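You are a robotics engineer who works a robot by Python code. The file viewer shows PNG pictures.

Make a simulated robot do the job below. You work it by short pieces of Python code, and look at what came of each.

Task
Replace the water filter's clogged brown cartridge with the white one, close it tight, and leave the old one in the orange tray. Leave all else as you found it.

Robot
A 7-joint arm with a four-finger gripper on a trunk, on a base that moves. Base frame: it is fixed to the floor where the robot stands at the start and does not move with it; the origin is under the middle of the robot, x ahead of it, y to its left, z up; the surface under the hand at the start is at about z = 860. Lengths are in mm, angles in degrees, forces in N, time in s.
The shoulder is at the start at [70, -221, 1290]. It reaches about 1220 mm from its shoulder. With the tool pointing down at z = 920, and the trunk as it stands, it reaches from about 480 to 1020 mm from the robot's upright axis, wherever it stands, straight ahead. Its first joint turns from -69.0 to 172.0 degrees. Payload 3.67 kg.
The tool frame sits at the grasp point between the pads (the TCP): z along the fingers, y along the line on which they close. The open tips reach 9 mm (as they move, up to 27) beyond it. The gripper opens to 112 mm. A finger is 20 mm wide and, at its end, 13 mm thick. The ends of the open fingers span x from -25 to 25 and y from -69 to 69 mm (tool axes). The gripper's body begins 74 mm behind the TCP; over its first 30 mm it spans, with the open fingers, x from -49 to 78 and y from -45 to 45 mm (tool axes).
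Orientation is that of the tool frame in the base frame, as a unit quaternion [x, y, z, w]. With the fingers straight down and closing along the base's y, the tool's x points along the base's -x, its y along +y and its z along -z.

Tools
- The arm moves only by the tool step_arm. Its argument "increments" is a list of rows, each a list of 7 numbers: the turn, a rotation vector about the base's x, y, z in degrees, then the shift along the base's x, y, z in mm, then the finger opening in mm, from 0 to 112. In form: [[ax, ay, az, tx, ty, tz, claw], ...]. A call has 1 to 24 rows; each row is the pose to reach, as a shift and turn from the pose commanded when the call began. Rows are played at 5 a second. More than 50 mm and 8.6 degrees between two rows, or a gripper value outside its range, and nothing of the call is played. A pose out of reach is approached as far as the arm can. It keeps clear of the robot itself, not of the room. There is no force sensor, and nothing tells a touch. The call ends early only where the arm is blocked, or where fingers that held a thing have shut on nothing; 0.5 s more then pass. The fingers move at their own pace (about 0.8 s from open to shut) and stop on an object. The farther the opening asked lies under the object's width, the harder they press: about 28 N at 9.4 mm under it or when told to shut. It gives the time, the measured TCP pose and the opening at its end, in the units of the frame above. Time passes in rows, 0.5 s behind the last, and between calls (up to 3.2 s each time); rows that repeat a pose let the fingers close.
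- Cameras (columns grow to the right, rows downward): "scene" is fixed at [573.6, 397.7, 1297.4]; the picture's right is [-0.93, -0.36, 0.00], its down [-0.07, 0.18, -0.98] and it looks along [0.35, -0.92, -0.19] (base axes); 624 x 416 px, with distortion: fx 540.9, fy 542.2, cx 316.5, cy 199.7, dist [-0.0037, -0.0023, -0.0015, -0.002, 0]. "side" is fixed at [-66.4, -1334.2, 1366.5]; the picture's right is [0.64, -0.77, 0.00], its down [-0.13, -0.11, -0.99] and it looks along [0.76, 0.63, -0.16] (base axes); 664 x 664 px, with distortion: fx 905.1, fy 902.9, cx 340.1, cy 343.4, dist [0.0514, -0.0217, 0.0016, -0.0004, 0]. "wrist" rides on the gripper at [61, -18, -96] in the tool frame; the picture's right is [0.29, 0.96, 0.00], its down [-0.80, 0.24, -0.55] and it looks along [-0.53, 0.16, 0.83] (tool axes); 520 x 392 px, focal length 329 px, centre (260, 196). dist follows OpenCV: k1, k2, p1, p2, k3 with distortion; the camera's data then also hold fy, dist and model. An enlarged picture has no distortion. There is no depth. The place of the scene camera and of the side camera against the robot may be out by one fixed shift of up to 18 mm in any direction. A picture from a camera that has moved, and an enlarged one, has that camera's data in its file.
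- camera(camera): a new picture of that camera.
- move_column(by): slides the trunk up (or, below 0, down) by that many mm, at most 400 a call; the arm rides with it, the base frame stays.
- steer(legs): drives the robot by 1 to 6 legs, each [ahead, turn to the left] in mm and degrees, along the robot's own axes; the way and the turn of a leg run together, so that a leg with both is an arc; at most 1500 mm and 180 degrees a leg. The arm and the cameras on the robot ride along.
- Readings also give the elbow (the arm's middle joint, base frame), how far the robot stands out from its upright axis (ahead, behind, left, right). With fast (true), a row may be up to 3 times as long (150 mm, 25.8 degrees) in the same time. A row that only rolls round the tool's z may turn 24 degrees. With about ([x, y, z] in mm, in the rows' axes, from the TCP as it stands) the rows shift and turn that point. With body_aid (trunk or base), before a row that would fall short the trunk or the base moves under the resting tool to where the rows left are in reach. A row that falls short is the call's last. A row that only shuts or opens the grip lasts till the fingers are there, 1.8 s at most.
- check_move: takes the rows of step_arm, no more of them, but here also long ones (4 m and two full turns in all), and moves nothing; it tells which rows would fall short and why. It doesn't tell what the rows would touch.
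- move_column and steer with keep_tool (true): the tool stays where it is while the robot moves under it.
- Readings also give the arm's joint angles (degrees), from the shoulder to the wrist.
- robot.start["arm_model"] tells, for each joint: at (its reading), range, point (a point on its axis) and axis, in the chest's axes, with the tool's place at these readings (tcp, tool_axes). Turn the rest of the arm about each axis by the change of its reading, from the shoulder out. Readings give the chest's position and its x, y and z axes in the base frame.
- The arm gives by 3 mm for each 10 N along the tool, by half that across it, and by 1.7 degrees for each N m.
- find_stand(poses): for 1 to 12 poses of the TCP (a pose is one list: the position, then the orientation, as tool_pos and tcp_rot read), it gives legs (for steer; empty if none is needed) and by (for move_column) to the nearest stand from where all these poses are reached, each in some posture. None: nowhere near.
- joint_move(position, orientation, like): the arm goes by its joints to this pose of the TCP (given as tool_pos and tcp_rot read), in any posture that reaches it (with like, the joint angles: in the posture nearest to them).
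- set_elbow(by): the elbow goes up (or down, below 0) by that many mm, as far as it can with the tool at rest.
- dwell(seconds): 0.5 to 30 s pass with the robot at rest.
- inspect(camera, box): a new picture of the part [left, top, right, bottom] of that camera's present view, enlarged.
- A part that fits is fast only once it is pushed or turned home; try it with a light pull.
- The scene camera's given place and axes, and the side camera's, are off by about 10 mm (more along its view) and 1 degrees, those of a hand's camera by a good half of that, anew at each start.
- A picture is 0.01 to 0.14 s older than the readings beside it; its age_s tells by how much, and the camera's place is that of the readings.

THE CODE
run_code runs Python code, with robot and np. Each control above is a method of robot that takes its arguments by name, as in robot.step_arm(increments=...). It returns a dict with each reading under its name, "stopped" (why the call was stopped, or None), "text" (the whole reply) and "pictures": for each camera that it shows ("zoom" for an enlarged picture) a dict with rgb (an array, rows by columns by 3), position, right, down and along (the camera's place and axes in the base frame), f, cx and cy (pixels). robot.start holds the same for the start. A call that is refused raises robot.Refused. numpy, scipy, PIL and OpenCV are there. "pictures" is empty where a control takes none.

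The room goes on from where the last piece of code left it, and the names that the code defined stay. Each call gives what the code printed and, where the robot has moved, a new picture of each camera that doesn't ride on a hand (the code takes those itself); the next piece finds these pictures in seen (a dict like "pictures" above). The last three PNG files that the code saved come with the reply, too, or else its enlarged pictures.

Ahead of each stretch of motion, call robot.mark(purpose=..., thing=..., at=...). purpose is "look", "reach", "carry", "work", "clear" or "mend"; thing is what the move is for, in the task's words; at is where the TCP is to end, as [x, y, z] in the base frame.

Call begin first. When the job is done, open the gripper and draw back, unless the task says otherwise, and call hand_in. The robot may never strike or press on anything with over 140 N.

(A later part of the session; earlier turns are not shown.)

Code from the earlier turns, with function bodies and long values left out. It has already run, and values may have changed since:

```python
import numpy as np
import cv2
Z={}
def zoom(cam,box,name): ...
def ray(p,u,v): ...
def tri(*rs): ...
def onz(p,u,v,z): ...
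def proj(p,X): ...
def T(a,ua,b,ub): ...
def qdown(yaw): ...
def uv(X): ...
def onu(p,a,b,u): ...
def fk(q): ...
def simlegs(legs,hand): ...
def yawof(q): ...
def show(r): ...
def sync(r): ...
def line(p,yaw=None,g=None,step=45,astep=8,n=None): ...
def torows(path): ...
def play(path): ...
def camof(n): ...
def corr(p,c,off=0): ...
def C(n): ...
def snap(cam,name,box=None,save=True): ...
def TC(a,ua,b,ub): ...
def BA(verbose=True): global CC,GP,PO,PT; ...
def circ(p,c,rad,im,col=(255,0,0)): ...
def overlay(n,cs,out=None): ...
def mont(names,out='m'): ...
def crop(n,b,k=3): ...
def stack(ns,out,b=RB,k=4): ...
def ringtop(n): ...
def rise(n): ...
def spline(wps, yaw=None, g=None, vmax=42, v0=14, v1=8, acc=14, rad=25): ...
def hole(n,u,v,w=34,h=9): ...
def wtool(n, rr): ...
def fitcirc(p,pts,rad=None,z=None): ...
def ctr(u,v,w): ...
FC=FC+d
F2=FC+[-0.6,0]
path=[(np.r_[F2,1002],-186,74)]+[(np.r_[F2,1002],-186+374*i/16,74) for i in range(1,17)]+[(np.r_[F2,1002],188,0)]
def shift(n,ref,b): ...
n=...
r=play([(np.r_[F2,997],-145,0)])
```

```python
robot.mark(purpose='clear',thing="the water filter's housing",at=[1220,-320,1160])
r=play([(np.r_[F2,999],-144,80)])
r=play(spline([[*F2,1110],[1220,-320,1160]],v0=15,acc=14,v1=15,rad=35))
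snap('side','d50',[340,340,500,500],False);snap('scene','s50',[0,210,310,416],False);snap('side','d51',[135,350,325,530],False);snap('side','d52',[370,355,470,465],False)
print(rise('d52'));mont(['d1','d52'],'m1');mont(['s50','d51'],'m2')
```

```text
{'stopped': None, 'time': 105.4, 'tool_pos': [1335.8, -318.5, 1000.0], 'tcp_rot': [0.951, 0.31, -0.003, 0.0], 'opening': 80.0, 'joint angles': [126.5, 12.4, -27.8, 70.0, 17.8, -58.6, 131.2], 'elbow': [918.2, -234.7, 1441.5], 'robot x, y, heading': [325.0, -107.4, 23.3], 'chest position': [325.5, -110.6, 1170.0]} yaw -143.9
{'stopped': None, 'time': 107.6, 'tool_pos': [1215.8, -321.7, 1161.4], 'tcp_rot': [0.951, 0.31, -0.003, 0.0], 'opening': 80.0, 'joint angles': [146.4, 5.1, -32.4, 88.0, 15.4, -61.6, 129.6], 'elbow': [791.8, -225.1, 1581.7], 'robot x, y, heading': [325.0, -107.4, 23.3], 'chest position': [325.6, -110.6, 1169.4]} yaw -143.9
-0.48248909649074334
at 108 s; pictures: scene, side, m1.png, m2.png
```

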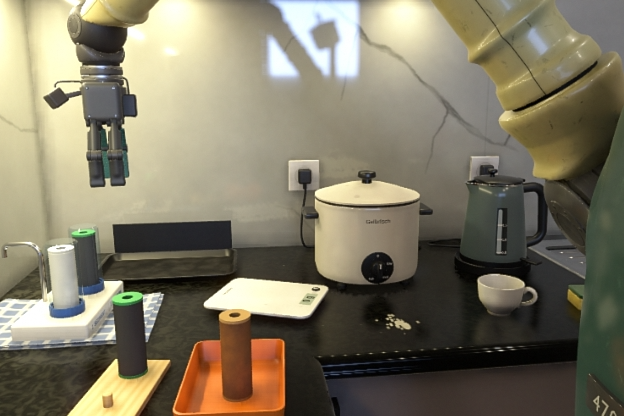

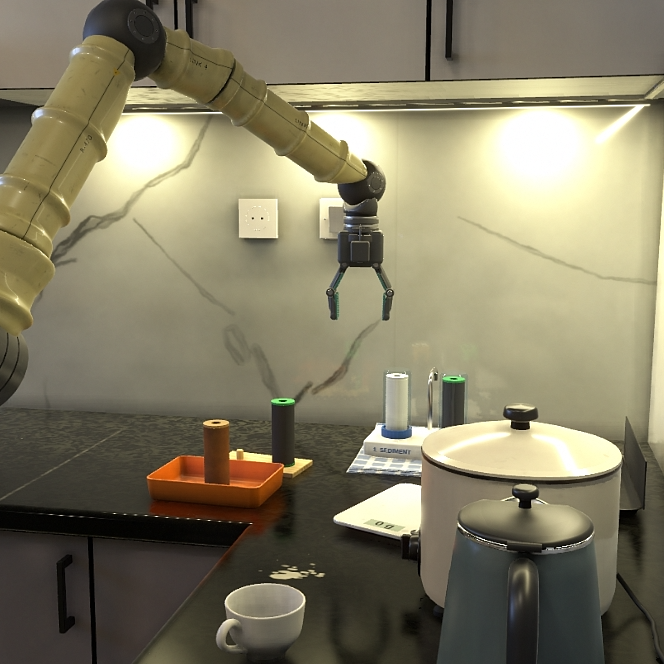

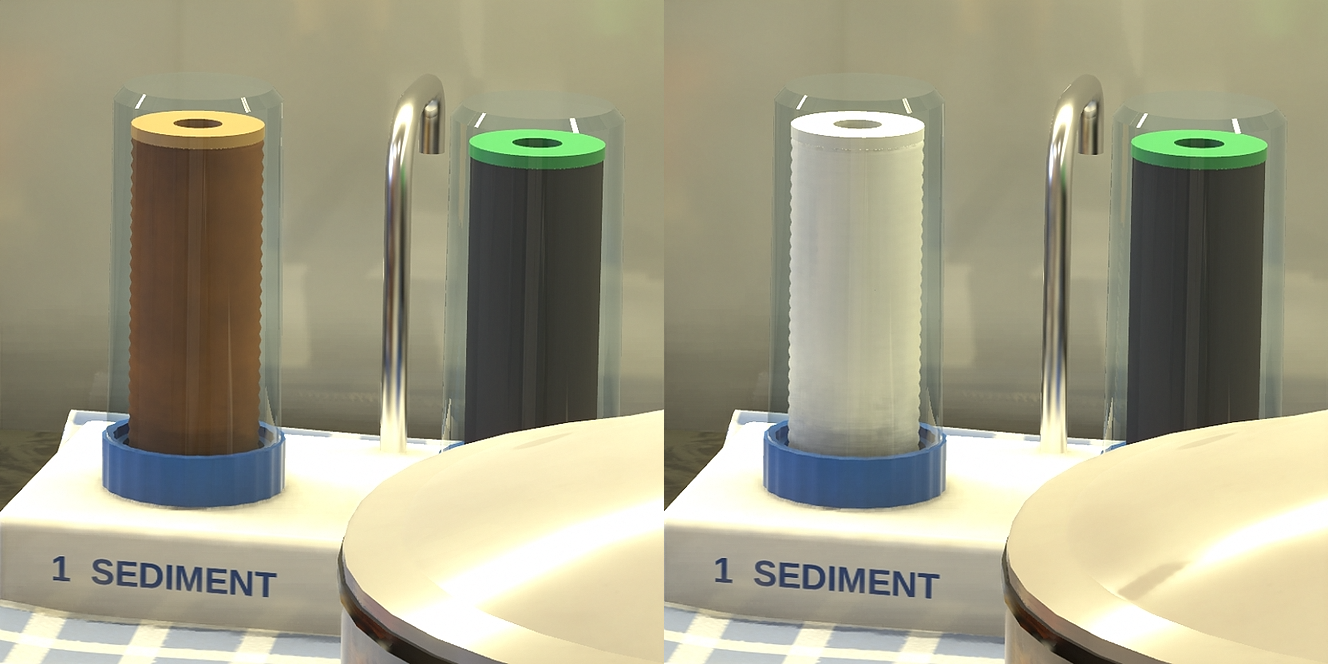

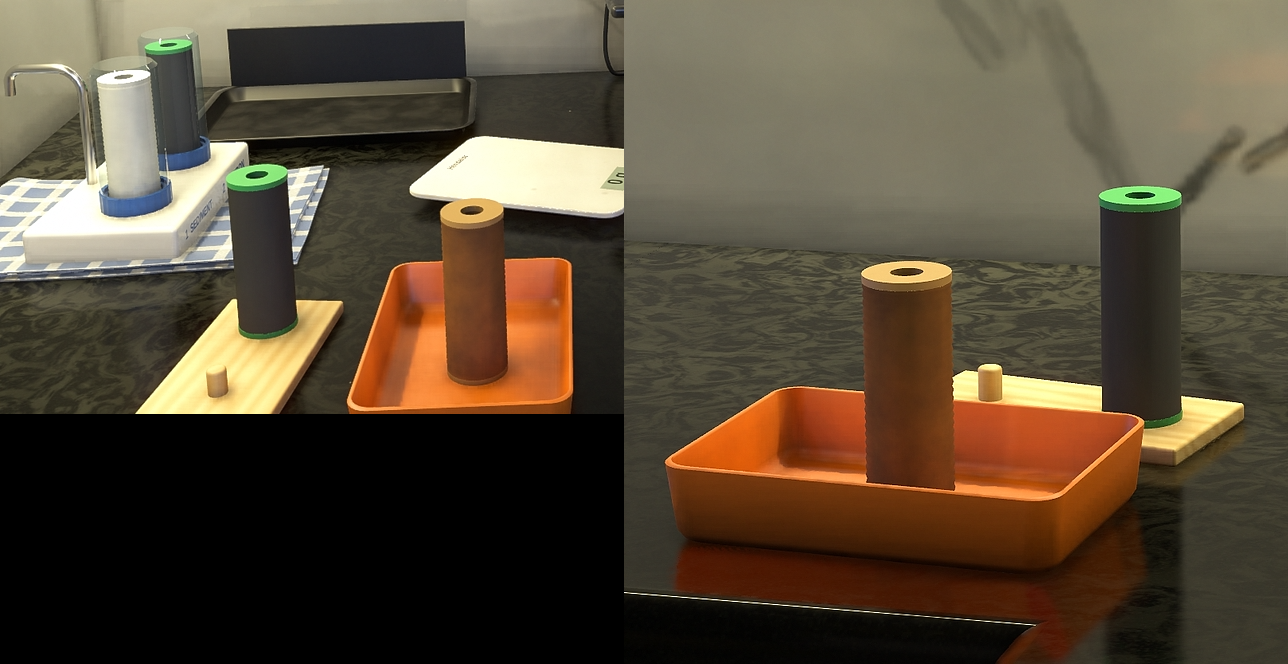

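Request:
hand_in()

```text
Handed in.
```

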